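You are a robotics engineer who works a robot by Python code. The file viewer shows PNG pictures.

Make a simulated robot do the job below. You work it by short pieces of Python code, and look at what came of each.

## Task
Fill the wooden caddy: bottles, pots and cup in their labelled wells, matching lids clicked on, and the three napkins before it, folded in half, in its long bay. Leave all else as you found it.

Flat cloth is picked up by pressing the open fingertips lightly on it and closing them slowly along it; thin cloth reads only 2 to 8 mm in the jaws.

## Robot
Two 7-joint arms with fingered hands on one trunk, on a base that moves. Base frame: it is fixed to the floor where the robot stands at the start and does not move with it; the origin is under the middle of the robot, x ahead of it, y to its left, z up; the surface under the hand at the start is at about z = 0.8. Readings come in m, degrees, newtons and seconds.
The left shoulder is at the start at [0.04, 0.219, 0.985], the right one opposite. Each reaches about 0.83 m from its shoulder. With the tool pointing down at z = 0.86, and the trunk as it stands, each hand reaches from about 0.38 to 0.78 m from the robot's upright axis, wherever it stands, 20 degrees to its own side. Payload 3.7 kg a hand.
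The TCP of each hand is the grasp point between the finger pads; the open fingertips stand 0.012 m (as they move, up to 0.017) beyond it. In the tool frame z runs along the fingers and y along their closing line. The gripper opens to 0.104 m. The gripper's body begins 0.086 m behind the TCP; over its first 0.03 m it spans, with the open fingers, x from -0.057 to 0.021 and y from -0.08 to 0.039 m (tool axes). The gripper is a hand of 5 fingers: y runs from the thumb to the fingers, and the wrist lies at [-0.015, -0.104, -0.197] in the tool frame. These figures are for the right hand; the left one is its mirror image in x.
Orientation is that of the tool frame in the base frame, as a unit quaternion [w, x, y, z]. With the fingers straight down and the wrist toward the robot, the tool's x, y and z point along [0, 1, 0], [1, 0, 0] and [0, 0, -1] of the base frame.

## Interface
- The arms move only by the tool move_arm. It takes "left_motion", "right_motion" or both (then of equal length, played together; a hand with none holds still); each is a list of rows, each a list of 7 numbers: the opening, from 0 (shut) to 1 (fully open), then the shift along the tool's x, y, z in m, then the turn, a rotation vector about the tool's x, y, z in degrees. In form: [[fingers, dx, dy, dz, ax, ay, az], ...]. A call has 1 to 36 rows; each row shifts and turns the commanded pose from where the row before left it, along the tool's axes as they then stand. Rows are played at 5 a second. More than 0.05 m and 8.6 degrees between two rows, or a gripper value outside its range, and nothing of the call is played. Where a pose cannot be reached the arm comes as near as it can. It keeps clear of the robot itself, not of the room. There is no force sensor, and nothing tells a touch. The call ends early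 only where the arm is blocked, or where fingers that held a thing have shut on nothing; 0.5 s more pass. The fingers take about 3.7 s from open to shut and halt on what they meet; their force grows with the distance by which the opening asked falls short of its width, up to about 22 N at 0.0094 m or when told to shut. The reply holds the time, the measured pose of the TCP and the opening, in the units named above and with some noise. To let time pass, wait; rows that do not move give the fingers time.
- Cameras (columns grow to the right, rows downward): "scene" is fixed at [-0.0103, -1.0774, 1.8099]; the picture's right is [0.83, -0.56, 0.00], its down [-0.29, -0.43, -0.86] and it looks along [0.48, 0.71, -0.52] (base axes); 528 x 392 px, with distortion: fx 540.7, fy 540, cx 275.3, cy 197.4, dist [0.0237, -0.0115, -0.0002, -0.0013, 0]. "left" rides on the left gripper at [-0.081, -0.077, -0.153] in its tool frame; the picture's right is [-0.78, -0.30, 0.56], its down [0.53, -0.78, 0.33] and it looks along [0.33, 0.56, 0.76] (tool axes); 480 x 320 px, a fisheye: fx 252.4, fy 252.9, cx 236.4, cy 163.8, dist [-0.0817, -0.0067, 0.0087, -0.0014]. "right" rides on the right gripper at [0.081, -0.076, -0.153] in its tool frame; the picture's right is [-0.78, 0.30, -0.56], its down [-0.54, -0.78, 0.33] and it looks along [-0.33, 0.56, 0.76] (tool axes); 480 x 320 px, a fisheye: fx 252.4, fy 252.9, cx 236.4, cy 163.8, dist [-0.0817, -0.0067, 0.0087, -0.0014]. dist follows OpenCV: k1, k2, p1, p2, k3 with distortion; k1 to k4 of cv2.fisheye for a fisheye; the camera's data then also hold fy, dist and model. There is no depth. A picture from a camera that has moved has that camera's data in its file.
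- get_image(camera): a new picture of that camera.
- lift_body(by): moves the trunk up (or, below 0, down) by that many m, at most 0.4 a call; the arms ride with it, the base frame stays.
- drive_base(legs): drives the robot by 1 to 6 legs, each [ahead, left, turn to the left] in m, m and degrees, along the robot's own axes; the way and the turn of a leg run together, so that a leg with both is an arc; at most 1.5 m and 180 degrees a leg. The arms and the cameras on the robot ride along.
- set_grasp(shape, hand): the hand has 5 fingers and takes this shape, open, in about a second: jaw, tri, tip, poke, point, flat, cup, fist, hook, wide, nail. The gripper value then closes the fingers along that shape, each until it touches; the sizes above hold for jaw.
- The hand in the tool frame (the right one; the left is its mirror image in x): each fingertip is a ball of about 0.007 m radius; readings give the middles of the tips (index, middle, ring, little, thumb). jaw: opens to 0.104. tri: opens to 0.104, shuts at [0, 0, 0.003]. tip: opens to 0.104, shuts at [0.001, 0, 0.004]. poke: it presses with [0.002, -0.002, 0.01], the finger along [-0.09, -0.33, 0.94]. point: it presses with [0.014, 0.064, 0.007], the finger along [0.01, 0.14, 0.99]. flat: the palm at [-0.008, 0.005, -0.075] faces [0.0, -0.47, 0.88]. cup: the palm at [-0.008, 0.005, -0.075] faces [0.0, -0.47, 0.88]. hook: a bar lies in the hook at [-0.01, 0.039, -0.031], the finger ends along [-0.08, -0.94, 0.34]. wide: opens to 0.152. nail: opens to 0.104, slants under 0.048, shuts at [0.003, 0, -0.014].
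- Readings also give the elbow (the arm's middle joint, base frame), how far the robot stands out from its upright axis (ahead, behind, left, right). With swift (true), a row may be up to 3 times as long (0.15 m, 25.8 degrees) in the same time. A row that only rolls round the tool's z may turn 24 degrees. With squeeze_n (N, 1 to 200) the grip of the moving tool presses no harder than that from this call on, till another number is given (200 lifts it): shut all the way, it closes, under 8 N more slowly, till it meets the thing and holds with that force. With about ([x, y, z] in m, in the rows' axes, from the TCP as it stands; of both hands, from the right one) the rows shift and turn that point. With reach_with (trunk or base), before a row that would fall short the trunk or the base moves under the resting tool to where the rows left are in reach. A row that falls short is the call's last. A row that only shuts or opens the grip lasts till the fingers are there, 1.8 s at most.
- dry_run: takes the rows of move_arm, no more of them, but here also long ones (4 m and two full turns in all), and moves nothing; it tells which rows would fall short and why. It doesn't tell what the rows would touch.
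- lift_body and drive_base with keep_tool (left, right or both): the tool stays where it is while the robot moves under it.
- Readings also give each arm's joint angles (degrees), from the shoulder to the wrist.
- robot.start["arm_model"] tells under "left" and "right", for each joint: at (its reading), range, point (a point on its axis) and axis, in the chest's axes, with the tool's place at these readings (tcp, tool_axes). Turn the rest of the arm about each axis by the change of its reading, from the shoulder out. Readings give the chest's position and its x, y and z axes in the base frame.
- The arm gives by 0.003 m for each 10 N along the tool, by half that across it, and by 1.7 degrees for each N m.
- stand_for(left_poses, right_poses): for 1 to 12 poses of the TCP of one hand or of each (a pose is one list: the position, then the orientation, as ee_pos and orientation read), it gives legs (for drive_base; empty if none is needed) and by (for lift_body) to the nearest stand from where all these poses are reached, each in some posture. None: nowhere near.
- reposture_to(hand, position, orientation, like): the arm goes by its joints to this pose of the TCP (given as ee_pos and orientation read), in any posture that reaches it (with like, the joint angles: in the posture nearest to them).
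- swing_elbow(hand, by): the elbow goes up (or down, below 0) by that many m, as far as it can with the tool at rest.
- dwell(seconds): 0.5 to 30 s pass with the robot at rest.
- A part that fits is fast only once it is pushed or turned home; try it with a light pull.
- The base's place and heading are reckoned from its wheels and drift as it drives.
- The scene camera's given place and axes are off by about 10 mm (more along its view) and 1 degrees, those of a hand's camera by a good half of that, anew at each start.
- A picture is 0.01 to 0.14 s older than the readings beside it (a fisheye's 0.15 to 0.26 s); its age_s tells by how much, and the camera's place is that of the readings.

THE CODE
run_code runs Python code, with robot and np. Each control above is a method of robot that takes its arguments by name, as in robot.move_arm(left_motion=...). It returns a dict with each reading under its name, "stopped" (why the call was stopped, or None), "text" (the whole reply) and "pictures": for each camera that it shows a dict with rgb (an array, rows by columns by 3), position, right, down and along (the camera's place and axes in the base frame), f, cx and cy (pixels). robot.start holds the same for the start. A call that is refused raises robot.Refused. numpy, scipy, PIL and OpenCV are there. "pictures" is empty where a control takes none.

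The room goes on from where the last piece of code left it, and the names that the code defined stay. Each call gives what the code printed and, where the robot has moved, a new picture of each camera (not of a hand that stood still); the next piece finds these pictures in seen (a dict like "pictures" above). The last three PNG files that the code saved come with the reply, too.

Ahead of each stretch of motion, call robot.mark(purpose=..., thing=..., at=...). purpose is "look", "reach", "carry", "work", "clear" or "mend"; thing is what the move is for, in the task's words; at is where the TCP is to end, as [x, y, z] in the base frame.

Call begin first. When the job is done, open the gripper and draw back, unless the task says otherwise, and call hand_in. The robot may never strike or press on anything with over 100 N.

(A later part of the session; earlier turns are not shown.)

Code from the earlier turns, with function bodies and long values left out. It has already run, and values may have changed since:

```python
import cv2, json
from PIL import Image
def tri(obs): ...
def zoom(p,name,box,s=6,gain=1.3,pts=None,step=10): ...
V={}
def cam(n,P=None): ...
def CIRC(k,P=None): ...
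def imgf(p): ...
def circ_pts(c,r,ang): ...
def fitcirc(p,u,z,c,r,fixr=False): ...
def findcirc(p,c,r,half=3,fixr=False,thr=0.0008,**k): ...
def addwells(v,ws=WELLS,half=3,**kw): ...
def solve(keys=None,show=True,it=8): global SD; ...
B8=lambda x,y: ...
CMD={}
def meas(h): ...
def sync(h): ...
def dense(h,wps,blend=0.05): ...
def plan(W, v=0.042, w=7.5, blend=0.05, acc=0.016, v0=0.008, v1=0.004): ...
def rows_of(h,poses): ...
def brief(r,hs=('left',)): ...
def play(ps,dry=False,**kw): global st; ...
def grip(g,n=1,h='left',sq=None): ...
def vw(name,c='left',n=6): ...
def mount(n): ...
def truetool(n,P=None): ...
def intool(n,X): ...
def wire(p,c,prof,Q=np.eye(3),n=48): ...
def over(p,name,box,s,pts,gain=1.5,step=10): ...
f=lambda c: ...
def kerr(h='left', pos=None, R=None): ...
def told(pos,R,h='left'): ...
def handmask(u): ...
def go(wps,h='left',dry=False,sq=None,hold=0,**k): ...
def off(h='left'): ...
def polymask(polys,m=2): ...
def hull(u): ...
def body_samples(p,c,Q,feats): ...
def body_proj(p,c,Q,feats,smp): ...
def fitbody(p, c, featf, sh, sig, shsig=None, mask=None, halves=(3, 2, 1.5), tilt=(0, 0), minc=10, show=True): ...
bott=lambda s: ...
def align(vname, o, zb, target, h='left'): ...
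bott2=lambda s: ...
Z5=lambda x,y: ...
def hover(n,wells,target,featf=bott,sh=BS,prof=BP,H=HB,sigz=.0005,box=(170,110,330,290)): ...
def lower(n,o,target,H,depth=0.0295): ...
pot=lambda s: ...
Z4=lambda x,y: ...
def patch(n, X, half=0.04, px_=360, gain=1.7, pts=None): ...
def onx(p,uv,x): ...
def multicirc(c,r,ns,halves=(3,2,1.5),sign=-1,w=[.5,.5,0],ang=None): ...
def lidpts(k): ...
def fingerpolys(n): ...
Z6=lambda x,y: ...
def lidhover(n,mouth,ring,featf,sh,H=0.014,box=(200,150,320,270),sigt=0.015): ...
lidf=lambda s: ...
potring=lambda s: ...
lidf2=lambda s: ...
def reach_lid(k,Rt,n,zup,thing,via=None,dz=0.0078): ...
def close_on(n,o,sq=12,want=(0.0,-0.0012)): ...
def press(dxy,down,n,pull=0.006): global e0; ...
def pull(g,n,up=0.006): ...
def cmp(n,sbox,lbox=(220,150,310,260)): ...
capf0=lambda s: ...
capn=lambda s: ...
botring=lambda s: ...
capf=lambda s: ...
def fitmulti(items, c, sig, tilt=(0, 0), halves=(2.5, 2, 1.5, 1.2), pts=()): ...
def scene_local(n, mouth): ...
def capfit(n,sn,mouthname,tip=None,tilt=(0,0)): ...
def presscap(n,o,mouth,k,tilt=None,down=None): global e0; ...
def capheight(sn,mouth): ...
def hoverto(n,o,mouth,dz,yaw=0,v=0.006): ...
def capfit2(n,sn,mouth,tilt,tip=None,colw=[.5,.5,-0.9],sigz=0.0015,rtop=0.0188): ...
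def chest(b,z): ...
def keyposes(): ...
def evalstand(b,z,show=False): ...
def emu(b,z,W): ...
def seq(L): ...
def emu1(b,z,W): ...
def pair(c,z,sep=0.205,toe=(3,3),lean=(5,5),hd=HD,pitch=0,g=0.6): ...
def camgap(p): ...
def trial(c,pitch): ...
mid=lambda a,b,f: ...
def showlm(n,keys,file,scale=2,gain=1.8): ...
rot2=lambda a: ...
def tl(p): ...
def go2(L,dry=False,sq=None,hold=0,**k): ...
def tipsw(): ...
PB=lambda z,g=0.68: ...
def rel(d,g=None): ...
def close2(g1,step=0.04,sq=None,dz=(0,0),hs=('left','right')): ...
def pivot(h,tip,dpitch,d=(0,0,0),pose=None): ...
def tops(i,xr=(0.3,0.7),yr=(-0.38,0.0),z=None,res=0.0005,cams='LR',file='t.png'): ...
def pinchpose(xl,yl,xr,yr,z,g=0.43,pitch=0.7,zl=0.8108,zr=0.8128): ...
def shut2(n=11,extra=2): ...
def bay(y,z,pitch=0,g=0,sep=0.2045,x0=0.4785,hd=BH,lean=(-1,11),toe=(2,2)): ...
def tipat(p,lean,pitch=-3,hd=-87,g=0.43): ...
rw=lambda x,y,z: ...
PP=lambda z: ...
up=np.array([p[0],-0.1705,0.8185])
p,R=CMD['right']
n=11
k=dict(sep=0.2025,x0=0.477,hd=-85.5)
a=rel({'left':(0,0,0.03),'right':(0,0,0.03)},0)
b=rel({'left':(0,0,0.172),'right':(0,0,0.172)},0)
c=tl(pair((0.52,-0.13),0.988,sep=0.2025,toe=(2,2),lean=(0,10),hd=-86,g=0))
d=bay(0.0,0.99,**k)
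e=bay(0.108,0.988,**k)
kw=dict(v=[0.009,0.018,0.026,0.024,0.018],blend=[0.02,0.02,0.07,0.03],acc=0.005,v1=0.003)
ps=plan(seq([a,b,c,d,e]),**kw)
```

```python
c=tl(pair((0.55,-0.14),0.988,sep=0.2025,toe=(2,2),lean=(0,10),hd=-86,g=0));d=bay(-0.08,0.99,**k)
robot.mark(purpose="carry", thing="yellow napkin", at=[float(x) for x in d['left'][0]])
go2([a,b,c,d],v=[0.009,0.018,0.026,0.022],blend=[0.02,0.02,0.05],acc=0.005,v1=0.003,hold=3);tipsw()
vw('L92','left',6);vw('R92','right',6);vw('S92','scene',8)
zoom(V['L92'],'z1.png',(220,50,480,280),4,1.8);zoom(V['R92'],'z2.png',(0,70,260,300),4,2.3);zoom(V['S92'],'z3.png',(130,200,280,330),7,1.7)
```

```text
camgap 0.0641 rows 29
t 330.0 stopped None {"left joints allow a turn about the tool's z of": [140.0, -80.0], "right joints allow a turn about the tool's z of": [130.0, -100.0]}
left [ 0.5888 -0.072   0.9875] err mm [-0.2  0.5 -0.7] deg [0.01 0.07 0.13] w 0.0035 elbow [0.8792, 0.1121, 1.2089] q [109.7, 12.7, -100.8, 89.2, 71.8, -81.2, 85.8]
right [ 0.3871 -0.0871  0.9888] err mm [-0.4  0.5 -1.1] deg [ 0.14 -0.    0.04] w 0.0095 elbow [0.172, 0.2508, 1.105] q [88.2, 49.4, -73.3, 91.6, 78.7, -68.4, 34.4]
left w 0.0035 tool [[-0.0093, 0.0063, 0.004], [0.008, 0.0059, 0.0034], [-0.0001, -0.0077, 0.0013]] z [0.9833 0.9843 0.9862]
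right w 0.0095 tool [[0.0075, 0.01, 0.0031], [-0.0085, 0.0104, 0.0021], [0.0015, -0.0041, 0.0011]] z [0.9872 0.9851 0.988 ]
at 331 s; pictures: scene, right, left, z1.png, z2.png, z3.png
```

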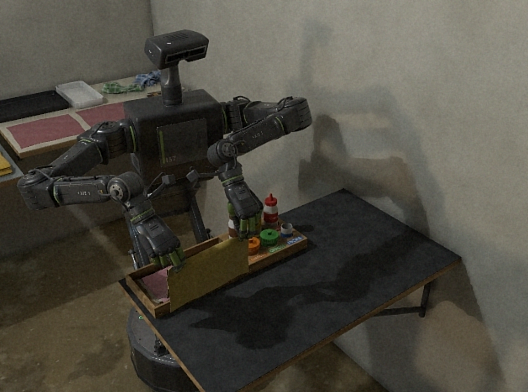

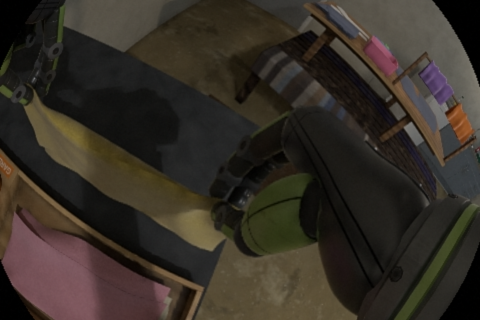

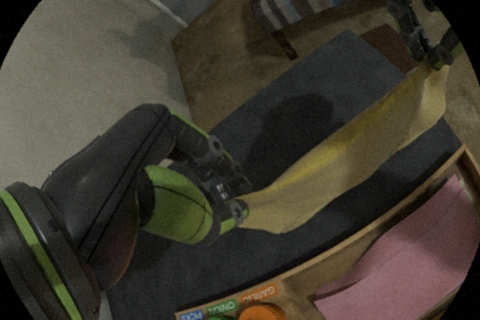

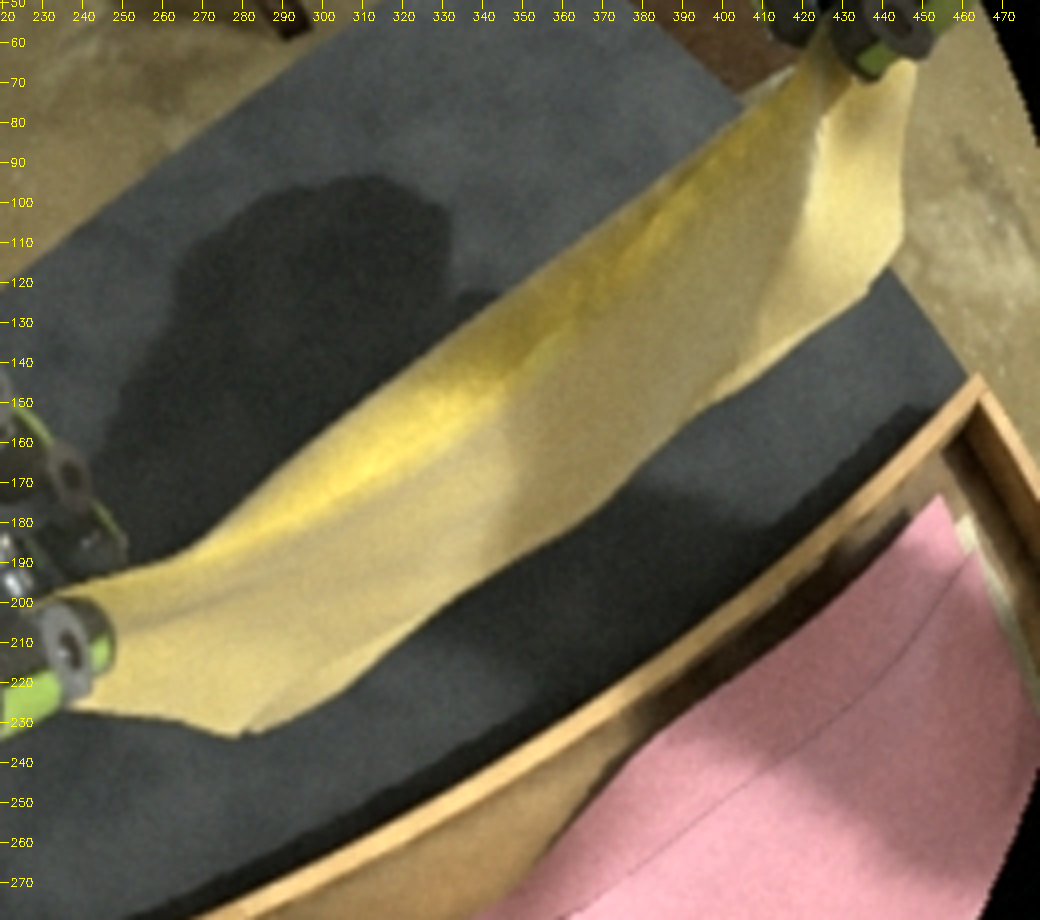

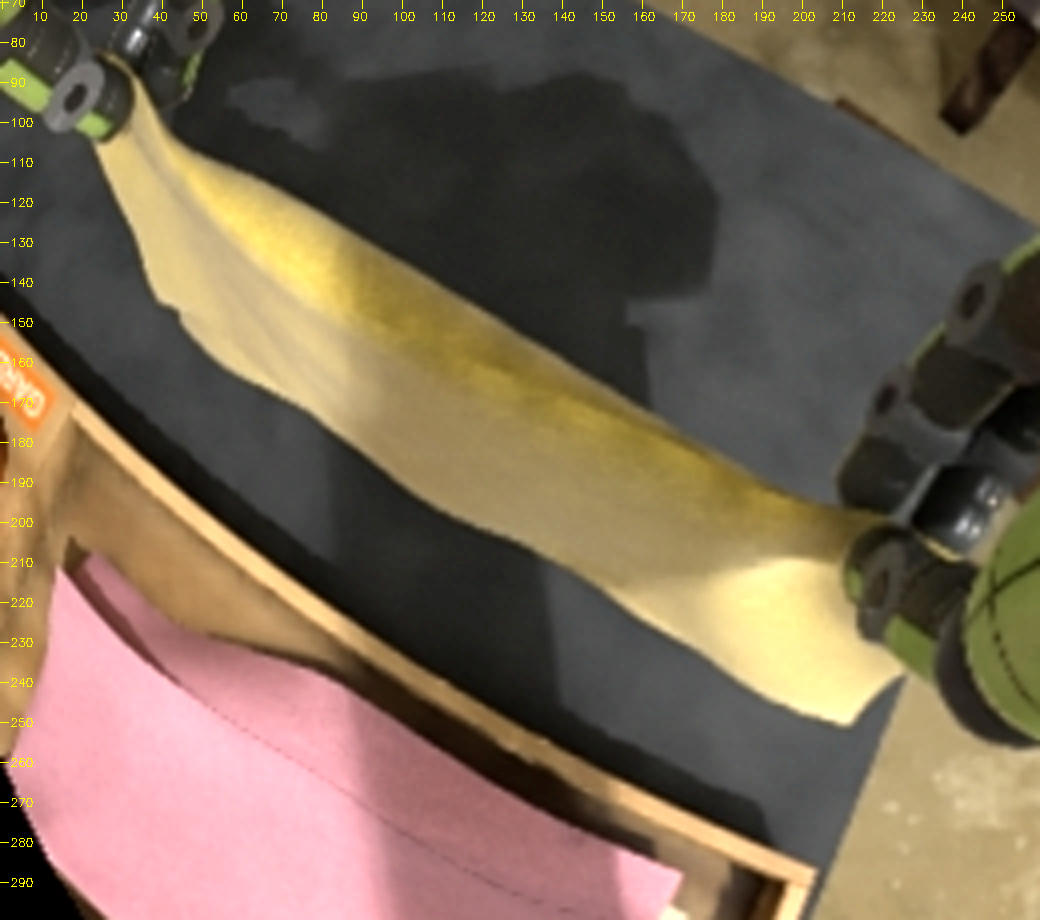

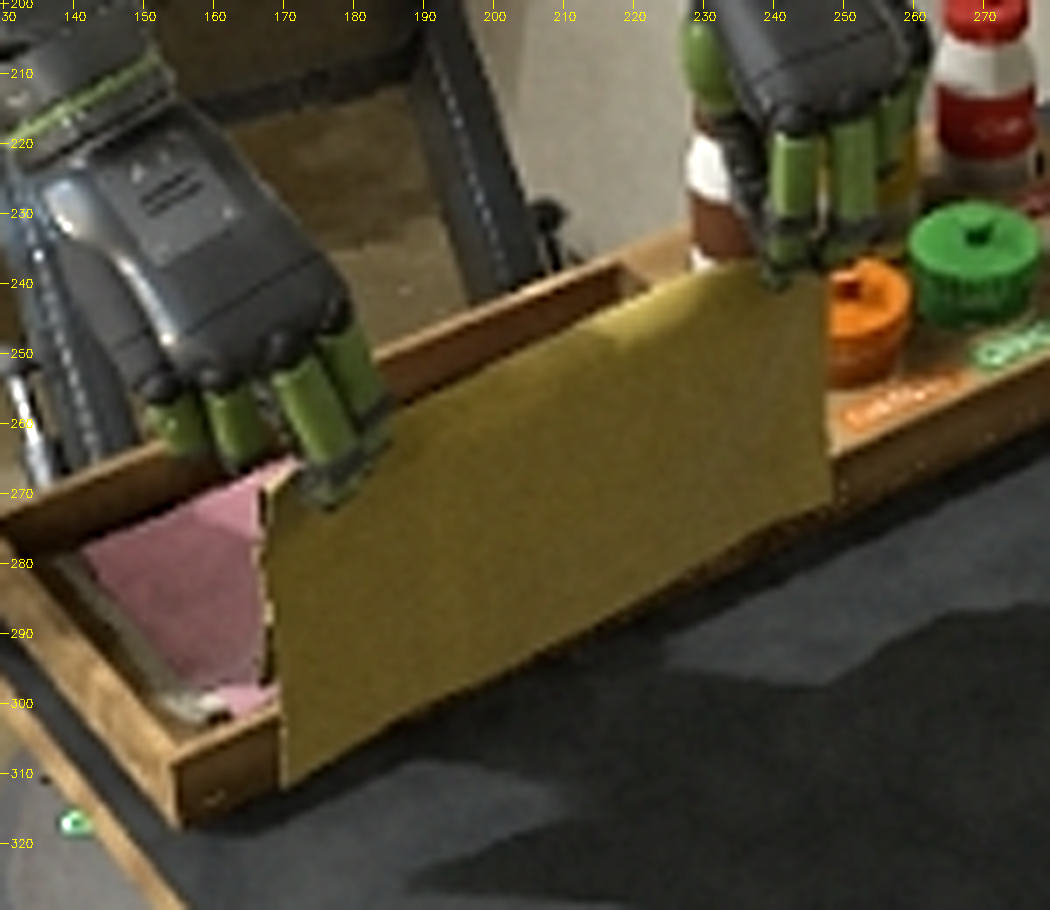

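```python
L=cam('L92');R_=cam('R92');S=cam('S92')
for nm,o in (('Y W short',[(L,(445,109)),(R_,(212,251))]),('Y W long',[(L,(436,122.5)),(S,(170,312.5))]),('Y E short',[(L,(279,234)),(R_,(39,145))]),('Y E long',[(R_,(45,151)),(S,(248.5,270.5))]),
  ('P W long',[(L,(454.5,173)),(R_,(170,288))])):
    print(nm,tri([(c,np.array(u,float)) for c,u in o]))
tops(92,(0.3,0.7),(-0.06,0.14),z=0.825)
```

```text
Y W short (array([ 0.3541, -0.0828,  0.8776]), [array([0.3, 0.3]), array([ 0.1, -0.4])])
Y W long (array([ 0.3594, -0.0875,  0.8421]), [array([ 1.5, -0.2]), array([0.9, 0.1])])
Y E short (array([ 0.6025, -0.058 ,  0.8874]), [array([0.2, 0.2]), array([ 0.1, -0.3])])
Y E long (array([ 0.6075, -0.0633,  0.8564]), [array([0.2, 0.3]), array([ 0.1, -0.1])])
P W long (array([ 0.3673, -0.0218,  0.8182]), [array([0.2, 0.3]), array([ 0.1, -0.4])])
at 331 s; pictures: t.png
```

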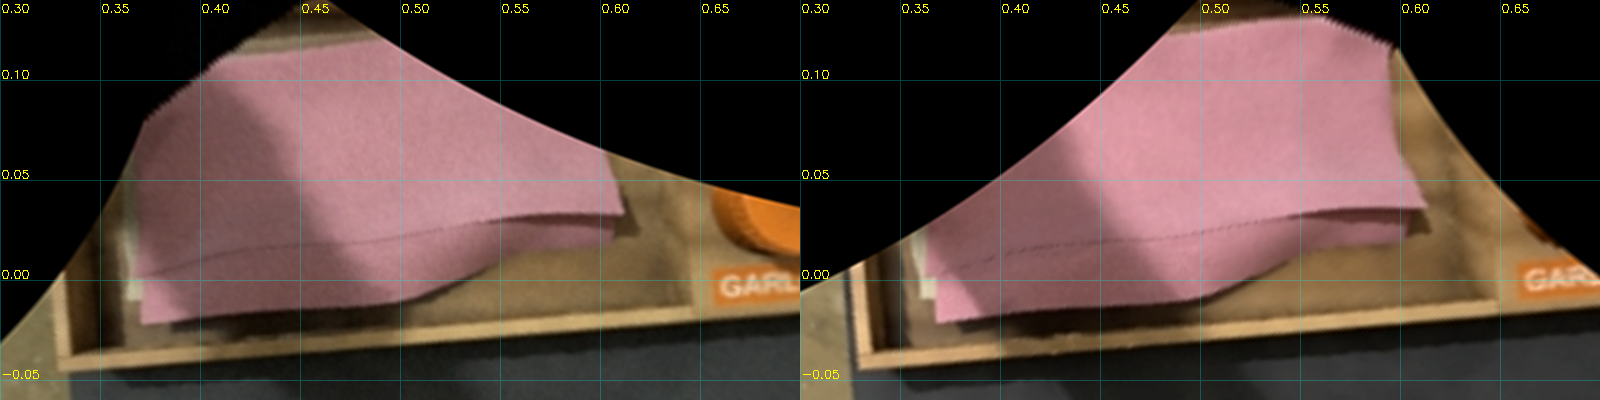

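```python
k=dict(sep=0.2025,x0=0.478,hd=-84.6)
L1=[bay(0.02,0.992,**k),bay(0.119,0.988,**k)]
L2=[bay(0.119,0.964,**k),bay(0.096,0.937,**k),bay(0.055,0.895,**k),bay(0.014,0.856,**k)]
robot.mark(purpose="carry", thing="yellow napkin", at=[float(x) for x in L2[-1]['left'][0]])
go2(L1+L2,dry=True,v=0.03)
go2(L1,v=0.02,acc=0.004,v1=0.002,hold=3)
go2(L2,v=0.011,acc=0.005,blend=0.008,hold=2);tipsw()
tops(93,(0.3,0.7),(-0.08,0.2),z=0.826)
zoom(vw('S93','scene',16),'z3.png',(115,220,255,325),7,1.6)
```

```text
camgap 0.0653 rows 14
14 rows: every row is in reach
left fingertips at the last pose, as now bent (base frame): [[0.574, 0.018, 0.85], [0.592, 0.019, 0.851], [0.606, 0.03, 0.919], [0.618, 0.032, 0.925], [0.581, 0.033, 0.852]]
right fingertips at the last pose, as now bent (base frame): [[0.391, -0.004, 0.853], [0.374, -0.006, 0.851], [0.344, 0.004, 0.914], [0.331, 0.005, 0.916], [0.382, 0.009, 0.854]]
camgap 0.0653 rows 16
t 333.9 stopped None {"left joints allow a turn about the tool's z of": [270.0, -80.0], "right joints allow a turn about the tool's z of": [150.0, -210.0]}
left [0.5741 0.1288 0.9861] err mm [-0.6  0.8 -0.8] deg [-0.13  0.02 -0.38] w 0.0035 elbow [0.8469, 0.128, 1.2489] q [116.9, 6.8, -94.4, 121.5, 80.9, -95.6, 121.0]
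right [0.3733 0.1107 0.986 ] err mm [-0.5  0.7 -1.8] deg [-0.07  0.07 -0.07] w 0.0095 elbow [0.1041, 0.4059, 1.109] q [86.1, 80.1, -68.7, 134.2, 83.3, -69.2, 47.7]
camgap 0.0656 rows 19
t 338.1 stopped None {"left joints allow a turn about the tool's z of": [70.0, -90.0], "right joints allow a turn about the tool's z of": [140.0, -190.0]}
left [0.5823 0.0244 0.8536] err mm [-0.1  0.5 -1.1] deg [-0.04 -0.15  0.17] w 0.0035 elbow [0.8569, 0.0999, 1.1672] q [102.7, 8.7, -113.0, 108.4, 59.7, -80.2, 114.6]
right [0.3815 0.0054 0.8545] err mm [-0.2  0.5 -1.5] deg [-0.17  0.   -0.06] w 0.0095 elbow [0.1289, 0.3279, 1.065] q [73.5, 64.6, -81.4, 114.0, 63.6, -52.1, 46.6]
left w 0.0035 tool [[-0.0093, 0.0063, 0.004], [0.008, 0.0059, 0.0034], [-0.0001, -0.0077, 0.0013]] z [0.8494 0.8504 0.8523]
right w 0.0095 tool [[0.0074, 0.0084, 0.0031], [-0.0085, 0.0104, 0.0021], [0.0015, -0.0041, 0.0011]] z [0.8529 0.8508 0.8537]
at 338 s; pictures: scene, right, left, t.png, z3.png
```

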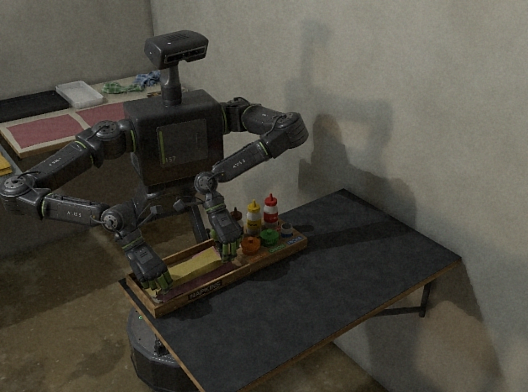

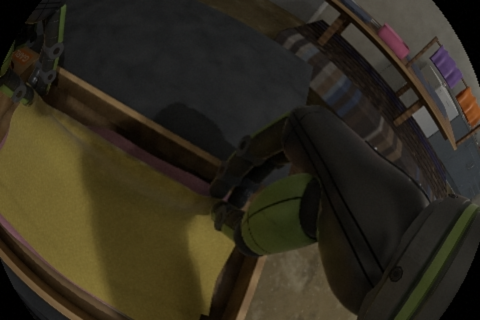

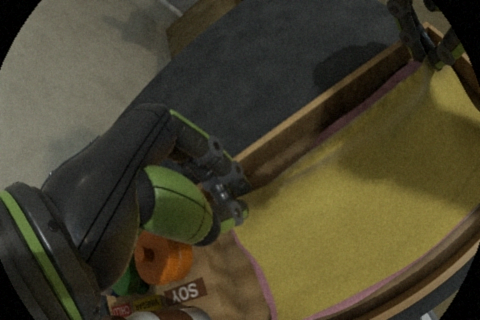

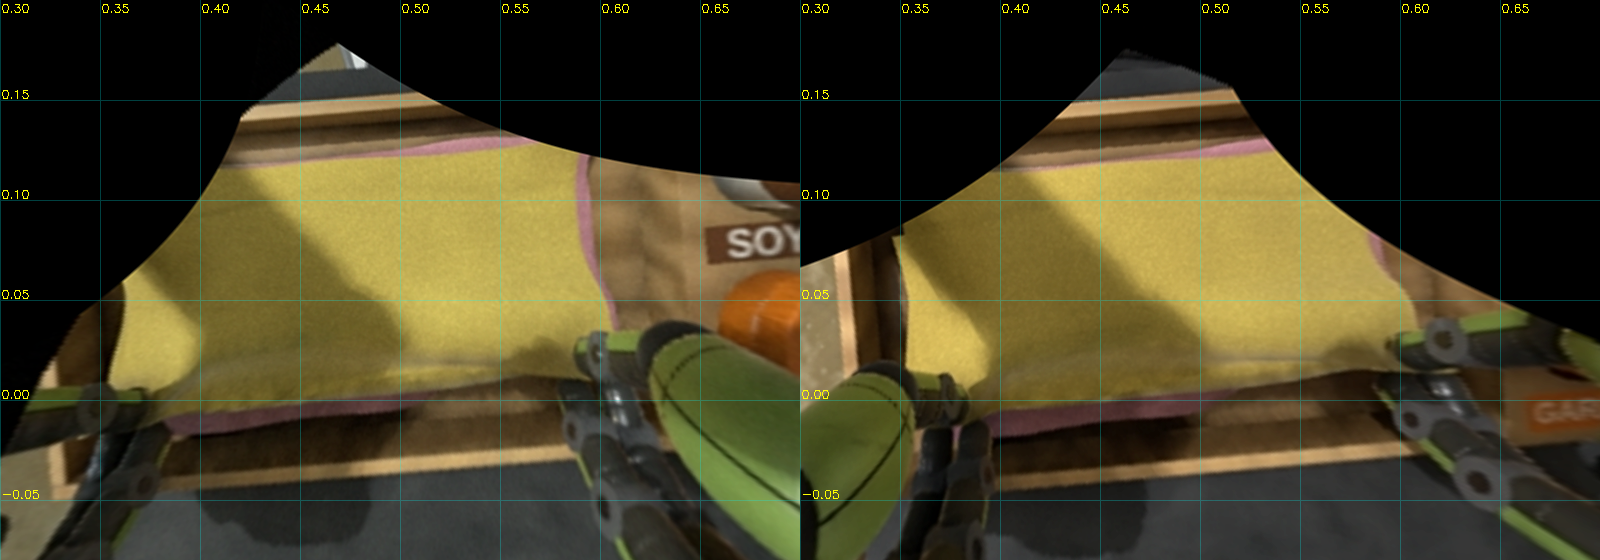

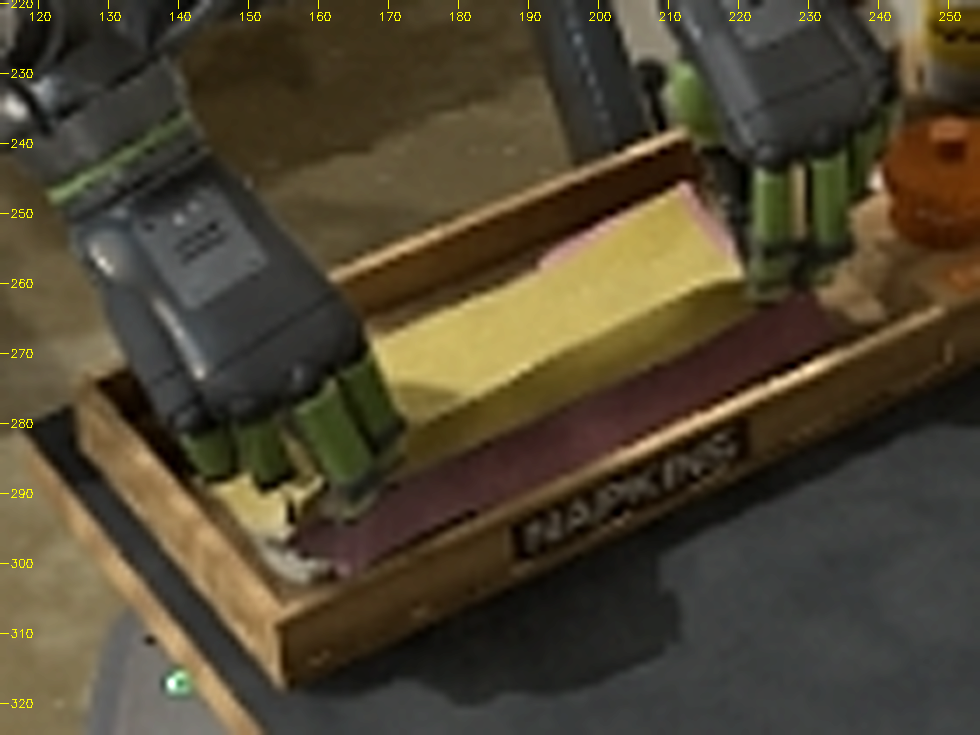

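```python
go2([bay(0.007,0.8485,**k)],v=0.005)
robot.mark(purpose="clear", thing="yellow napkin", at=[float(x) for x in CMD['left'][0]+[0,0,0.07]])
ps={h:[(CMD[h][0],CMD[h][1],0.24)]*2 for h in ('left','right')}
play(ps);tipsw()
go2([rel((0,0.003,0.025),0.24),rel((0,0.012,0.085),0.5)],v=0.016,hold=2);tipsw()
tops(94,(0.3,0.7),(-0.08,0.2),z=0.828)
zoom(vw('S94','scene',24),'z3.png',(115,225,255,325),8,1.6)
```

```text
camgap 0.0656 rows 3
t 339.2 stopped None {"left joints allow a turn about the tool's z of": [70.0, -90.0], "right joints allow a turn about the tool's z of": [140.0, -190.0]}
left [0.5825 0.0177 0.8471] err mm [-0.6  0.8 -0. ] deg [-0.07 -0.12  0.19] w 0.0035 elbow [0.8581, 0.099, 1.1621] q [101.8, 8.8, -113.5, 107.0, 58.8, -79.3, 113.9]
right [ 0.3822 -0.0015  0.8471] err mm [-0.1  0.6 -1.4] deg [-0.06  0.01 -0.05] w 0.0095 elbow [0.1309, 0.3219, 1.0609] q [72.9, 63.3, -81.6, 112.2, 63.0, -51.4, 46.2]
t 340.9 stopped None {"left joints allow a turn about the tool's z of": [70.0, -90.0], "right joints allow a turn about the tool's z of": [140.0, -190.0]}
left [0.5825 0.0178 0.8473] err mm [-0.6  0.9  0.2] deg [-0.07 -0.12  0.19] w 0.0265 elbow [0.8581, 0.099, 1.1621] q [101.8, 8.8, -113.5, 107.0, 58.8, -79.3, 113.9]
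right [ 0.3823 -0.0016  0.8474] err mm [ 0.   0.5 -1.1] deg [-0.06  0.01 -0.05] w 0.0245 elbow [0.1309, 0.3219, 1.0609] q [72.9, 63.3, -81.6, 112.2, 63.0, -51.4, 46.2]
left w 0.0265 tool [[-0.0092, 0.0193, 0.0037], [0.0085, 0.0196, 0.0037], [-0.0007, -0.0215, 0.0029]] z [0.8435 0.8439 0.8443]
right w 0.0245 tool [[0.0078, 0.0198, 0.0038], [-0.0083, 0.0185, 0.0044], [0.0001, -0.0207, 0.0029]] z [0.8452 0.8415 0.8446]
camgap 0.0657 rows 8
t 342.5 stopped None {"left joints allow a turn about the tool's z of": [240.0, -110.0], "right joints allow a turn about the tool's z of": [160.0, -190.0]}
left [0.5825 0.0296 0.9316] err mm [-0.6  0.7 -0.5] deg [-0.07 -0.12  0.31] w 0.051 elbow [0.87, 0.1119, 1.2099] q [110.3, 11.1, -105.4, 110.0, 69.3, -84.7, 109.2]
right [0.382  0.0111 0.9325] err mm [-0.3  1.2 -1. ] deg [-0.17  0.   -0.06] w 0.051 elbow [0.1263, 0.329, 1.091] q [82.6, 65.6, -77.2, 116.4, 73.4, -61.7, 44.7]
left w 0.051 tool [[-0.0094, 0.0326, 0.004], [0.0088, 0.0323, 0.004], [-0.0003, -0.0344, 0.0028]] z [0.9275 0.9279 0.9286]
right w 0.051 tool [[0.0074, 0.0322, 0.0037], [-0.0097, 0.0332, 0.0042], [-0.0004, -0.0339, 0.0032]] z [0.9304 0.9266 0.9292]
at 343 s; pictures: scene, right, left, t.png, z3.png
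```

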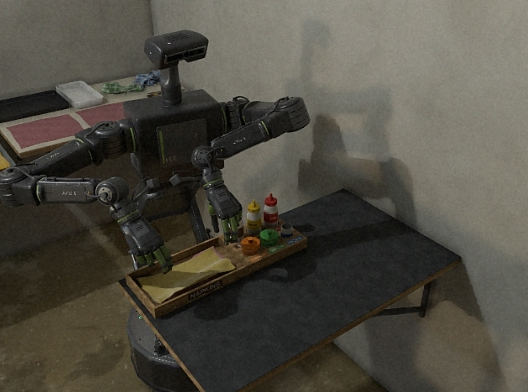

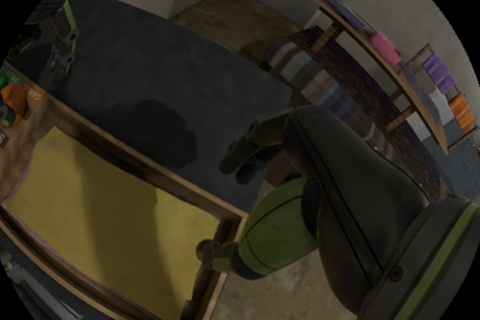

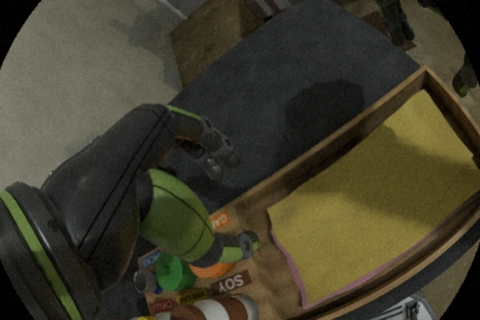

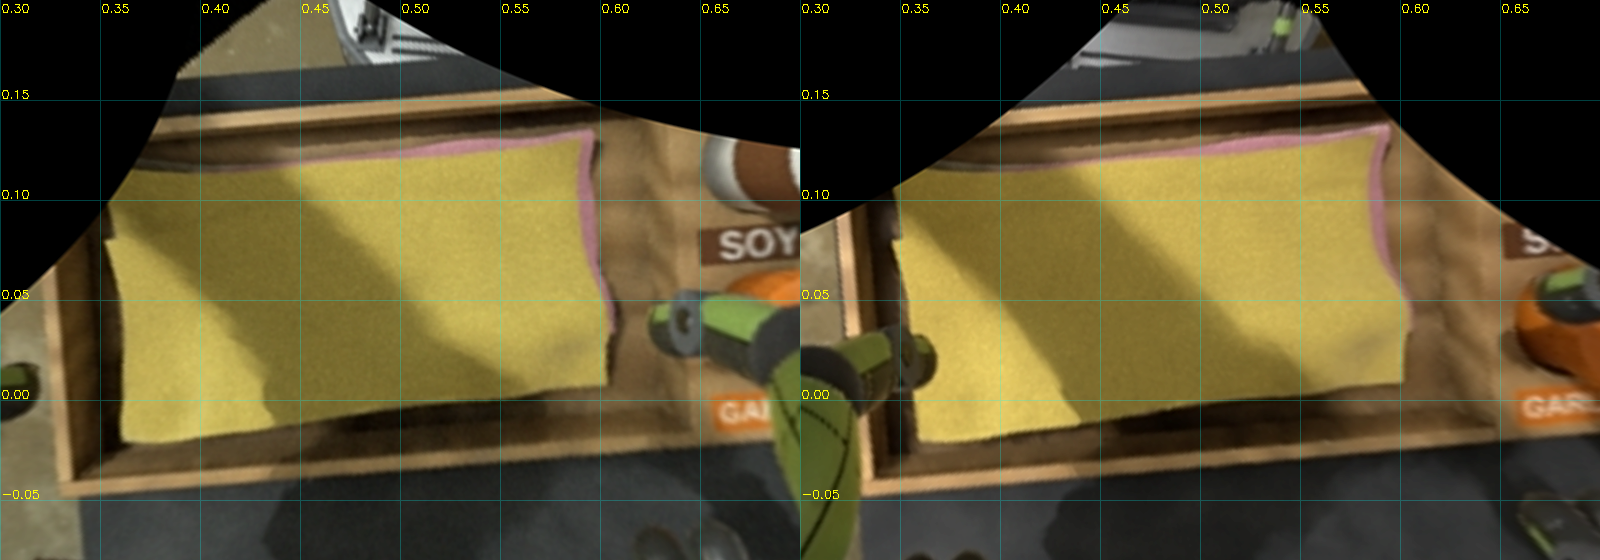

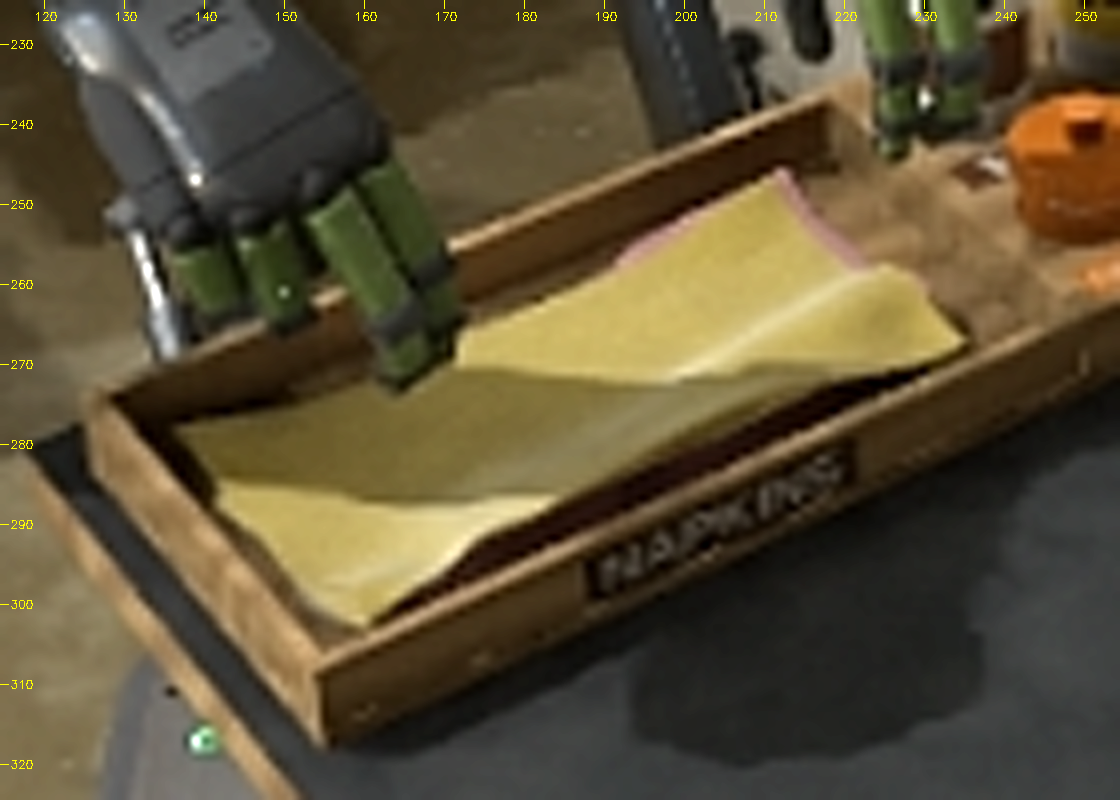

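```python
a=rel({'left':(-0.005,-0.005,0.045),'right':(-0.02,-0.005,0.045)},1.0);b=rel({'left':(-0.01,-0.005,0.115),'right':(-0.07,-0.005,0.115)},1.0)
robot.mark(purpose="clear", thing="yellow napkin", at=[float(x) for x in b['left'][0]])
go2([a,b],dry=True,v=0.02)
go2([a,b],v=0.02,hold=3,sq=200)
vw('S95','scene',24);vw('L95','left',12);vw('R95','right',12)
box=(205,185,320,275)
def crop(n,b,s=7,g=1.6): return cv2.resize(np.clip(V[n]['rgb'][b[1]:b[3],b[0]:b[2]].astype(float)*g,0,255).astype(np.uint8),None,fx=s,fy=s,interpolation=cv2.INTER_CUBIC)
Image.fromarray(np.hstack([crop('S52',box),crop('S95',box)])).save('z1.png')
zoom(V['L95'],'z2.png',(100,150,480,320),4,1.7)
tops(95,(0.3,0.7),(-0.08,0.2),z=0.835)
```

```text
camgap 0.0698 rows 8
8 rows: every row is in reach
left fingertips at the last pose, as now bent (base frame): [[0.565, -0.009, 1.042], [0.583, -0.008, 1.043], [0.596, 0.033, 1.103], [0.606, 0.035, 1.109], [0.57, 0.059, 1.043]]
right fingertips at the last pose, as now bent (base frame): [[0.324, -0.025, 1.045], [0.308, -0.028, 1.042], [0.276, 0.008, 1.096], [0.264, 0.008, 1.101], [0.308, 0.04, 1.044]]
camgap 0.0698 rows 11
t 344.8 stopped None {"left joints allow a turn about the tool's z of": [170.0, -90.0], "right joints allow a turn about the tool's z of": [150.0, -110.0]}
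left [0.5724 0.0252 1.0464] err mm [-0.7  1.3 -0.7] deg [-0.17 -0.24 -0.15] w 0.098 elbow [0.8721, 0.1369, 1.2651] q [120.6, 11.1, -96.4, 101.9, 82.5, -89.7, 97.2]
right [0.3119 0.0062 1.0478] err mm [-0.4  1.3 -0.7] deg [-0.18 -0.11  0.05] w 0.098 elbow [0.1199, 0.343, 1.124] q [95.1, 68.1, -70.8, 103.7, 91.2, -74.8, 28.0]
at 359 s; pictures: scene, right, left, z1.png, z2.png, t.png
```

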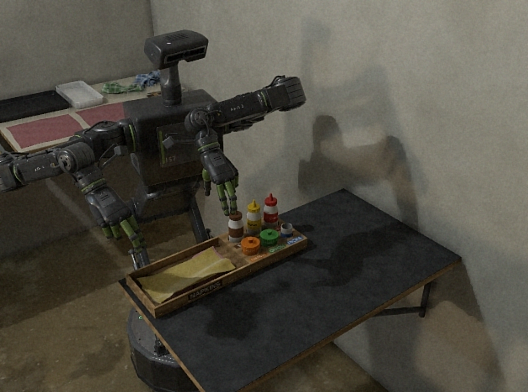

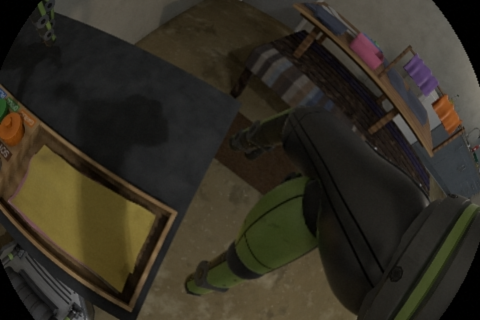

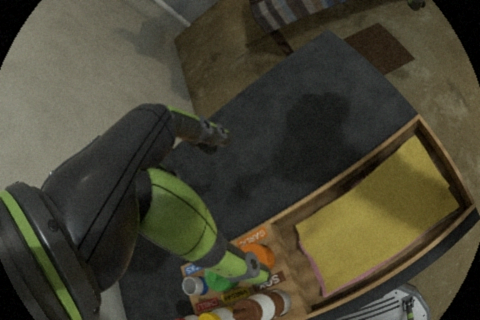

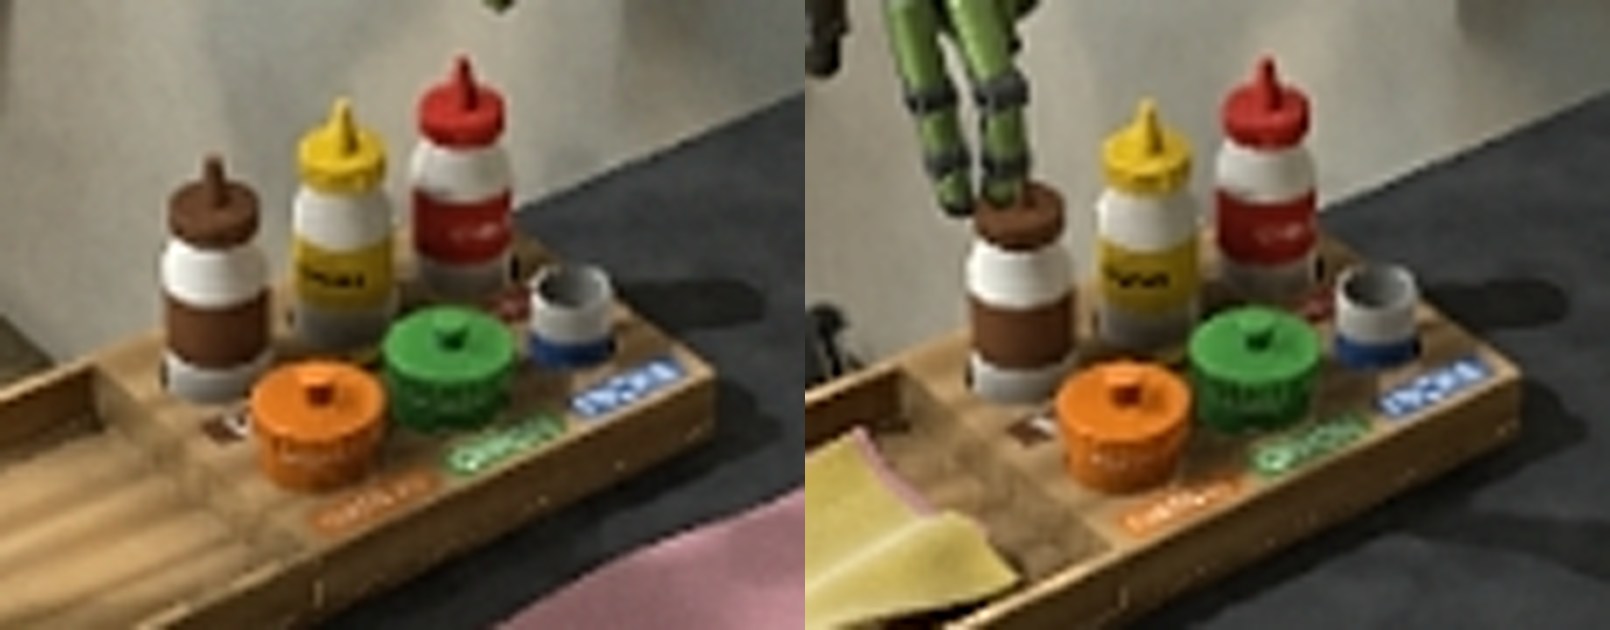

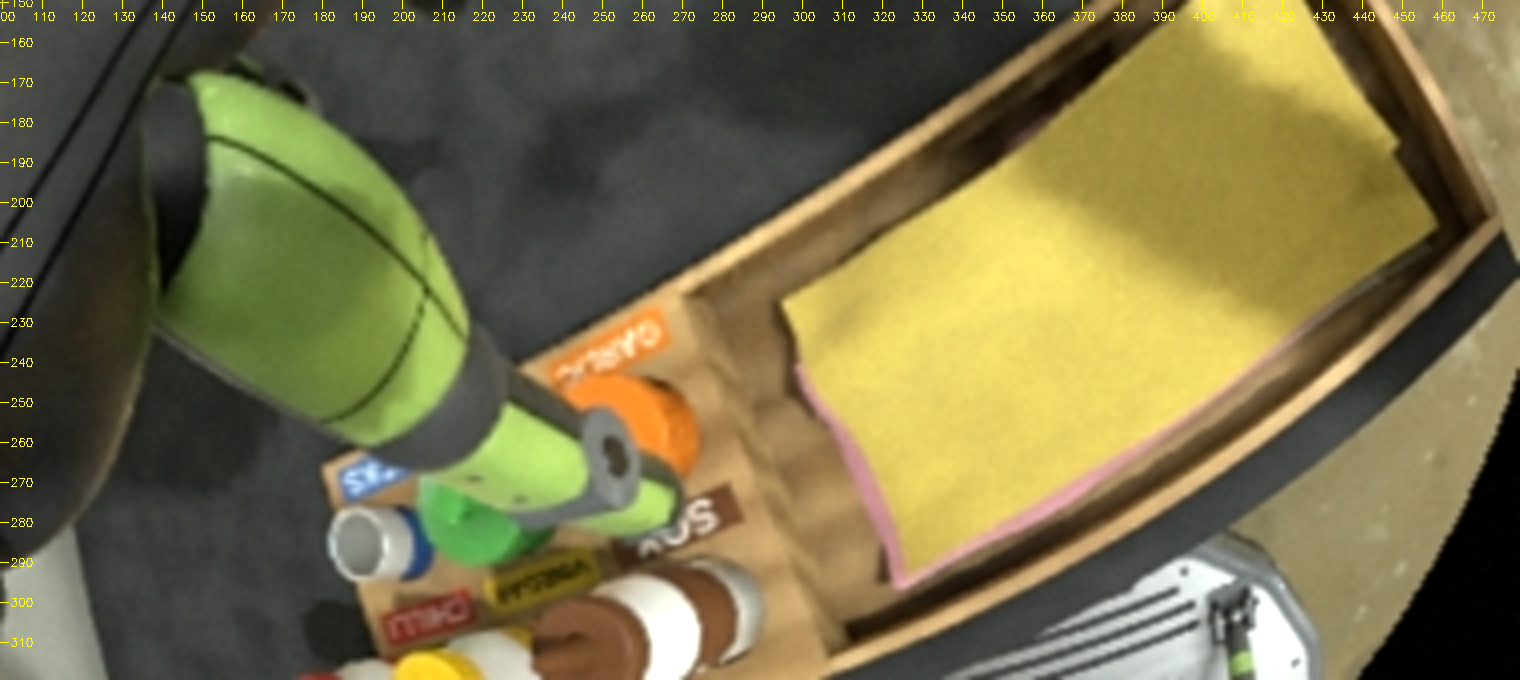

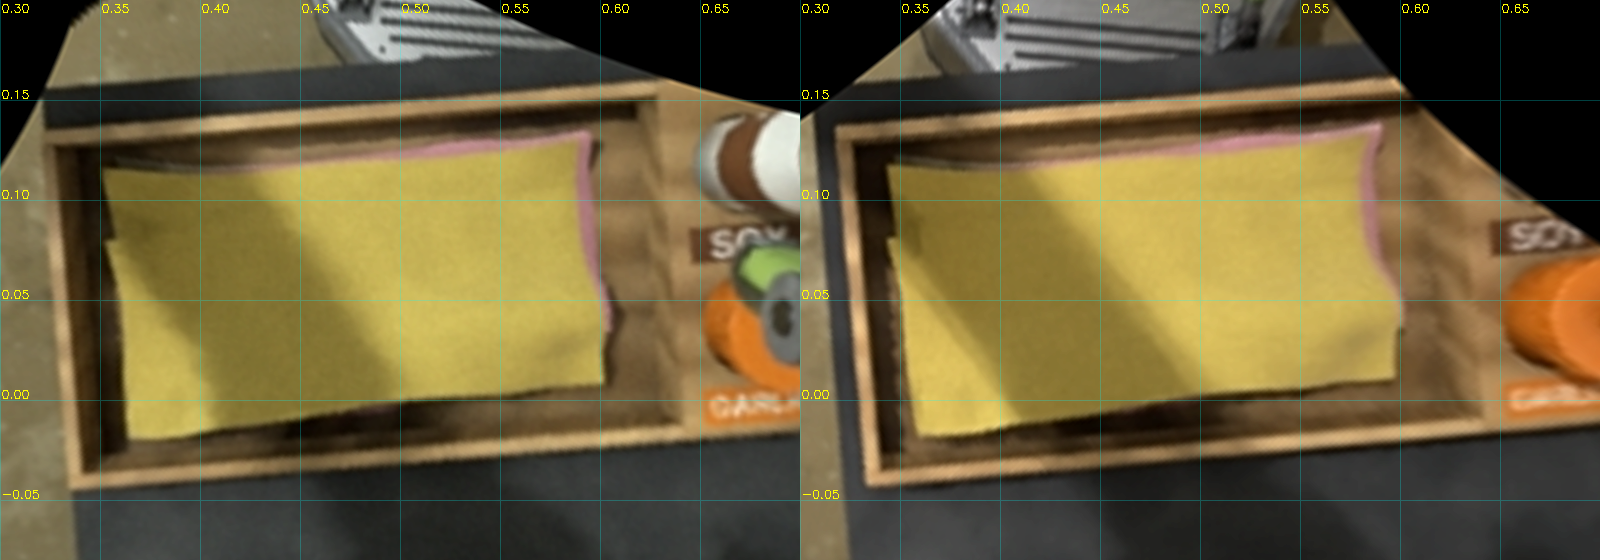

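Request:
hand_in()

```text
Handed in.
```

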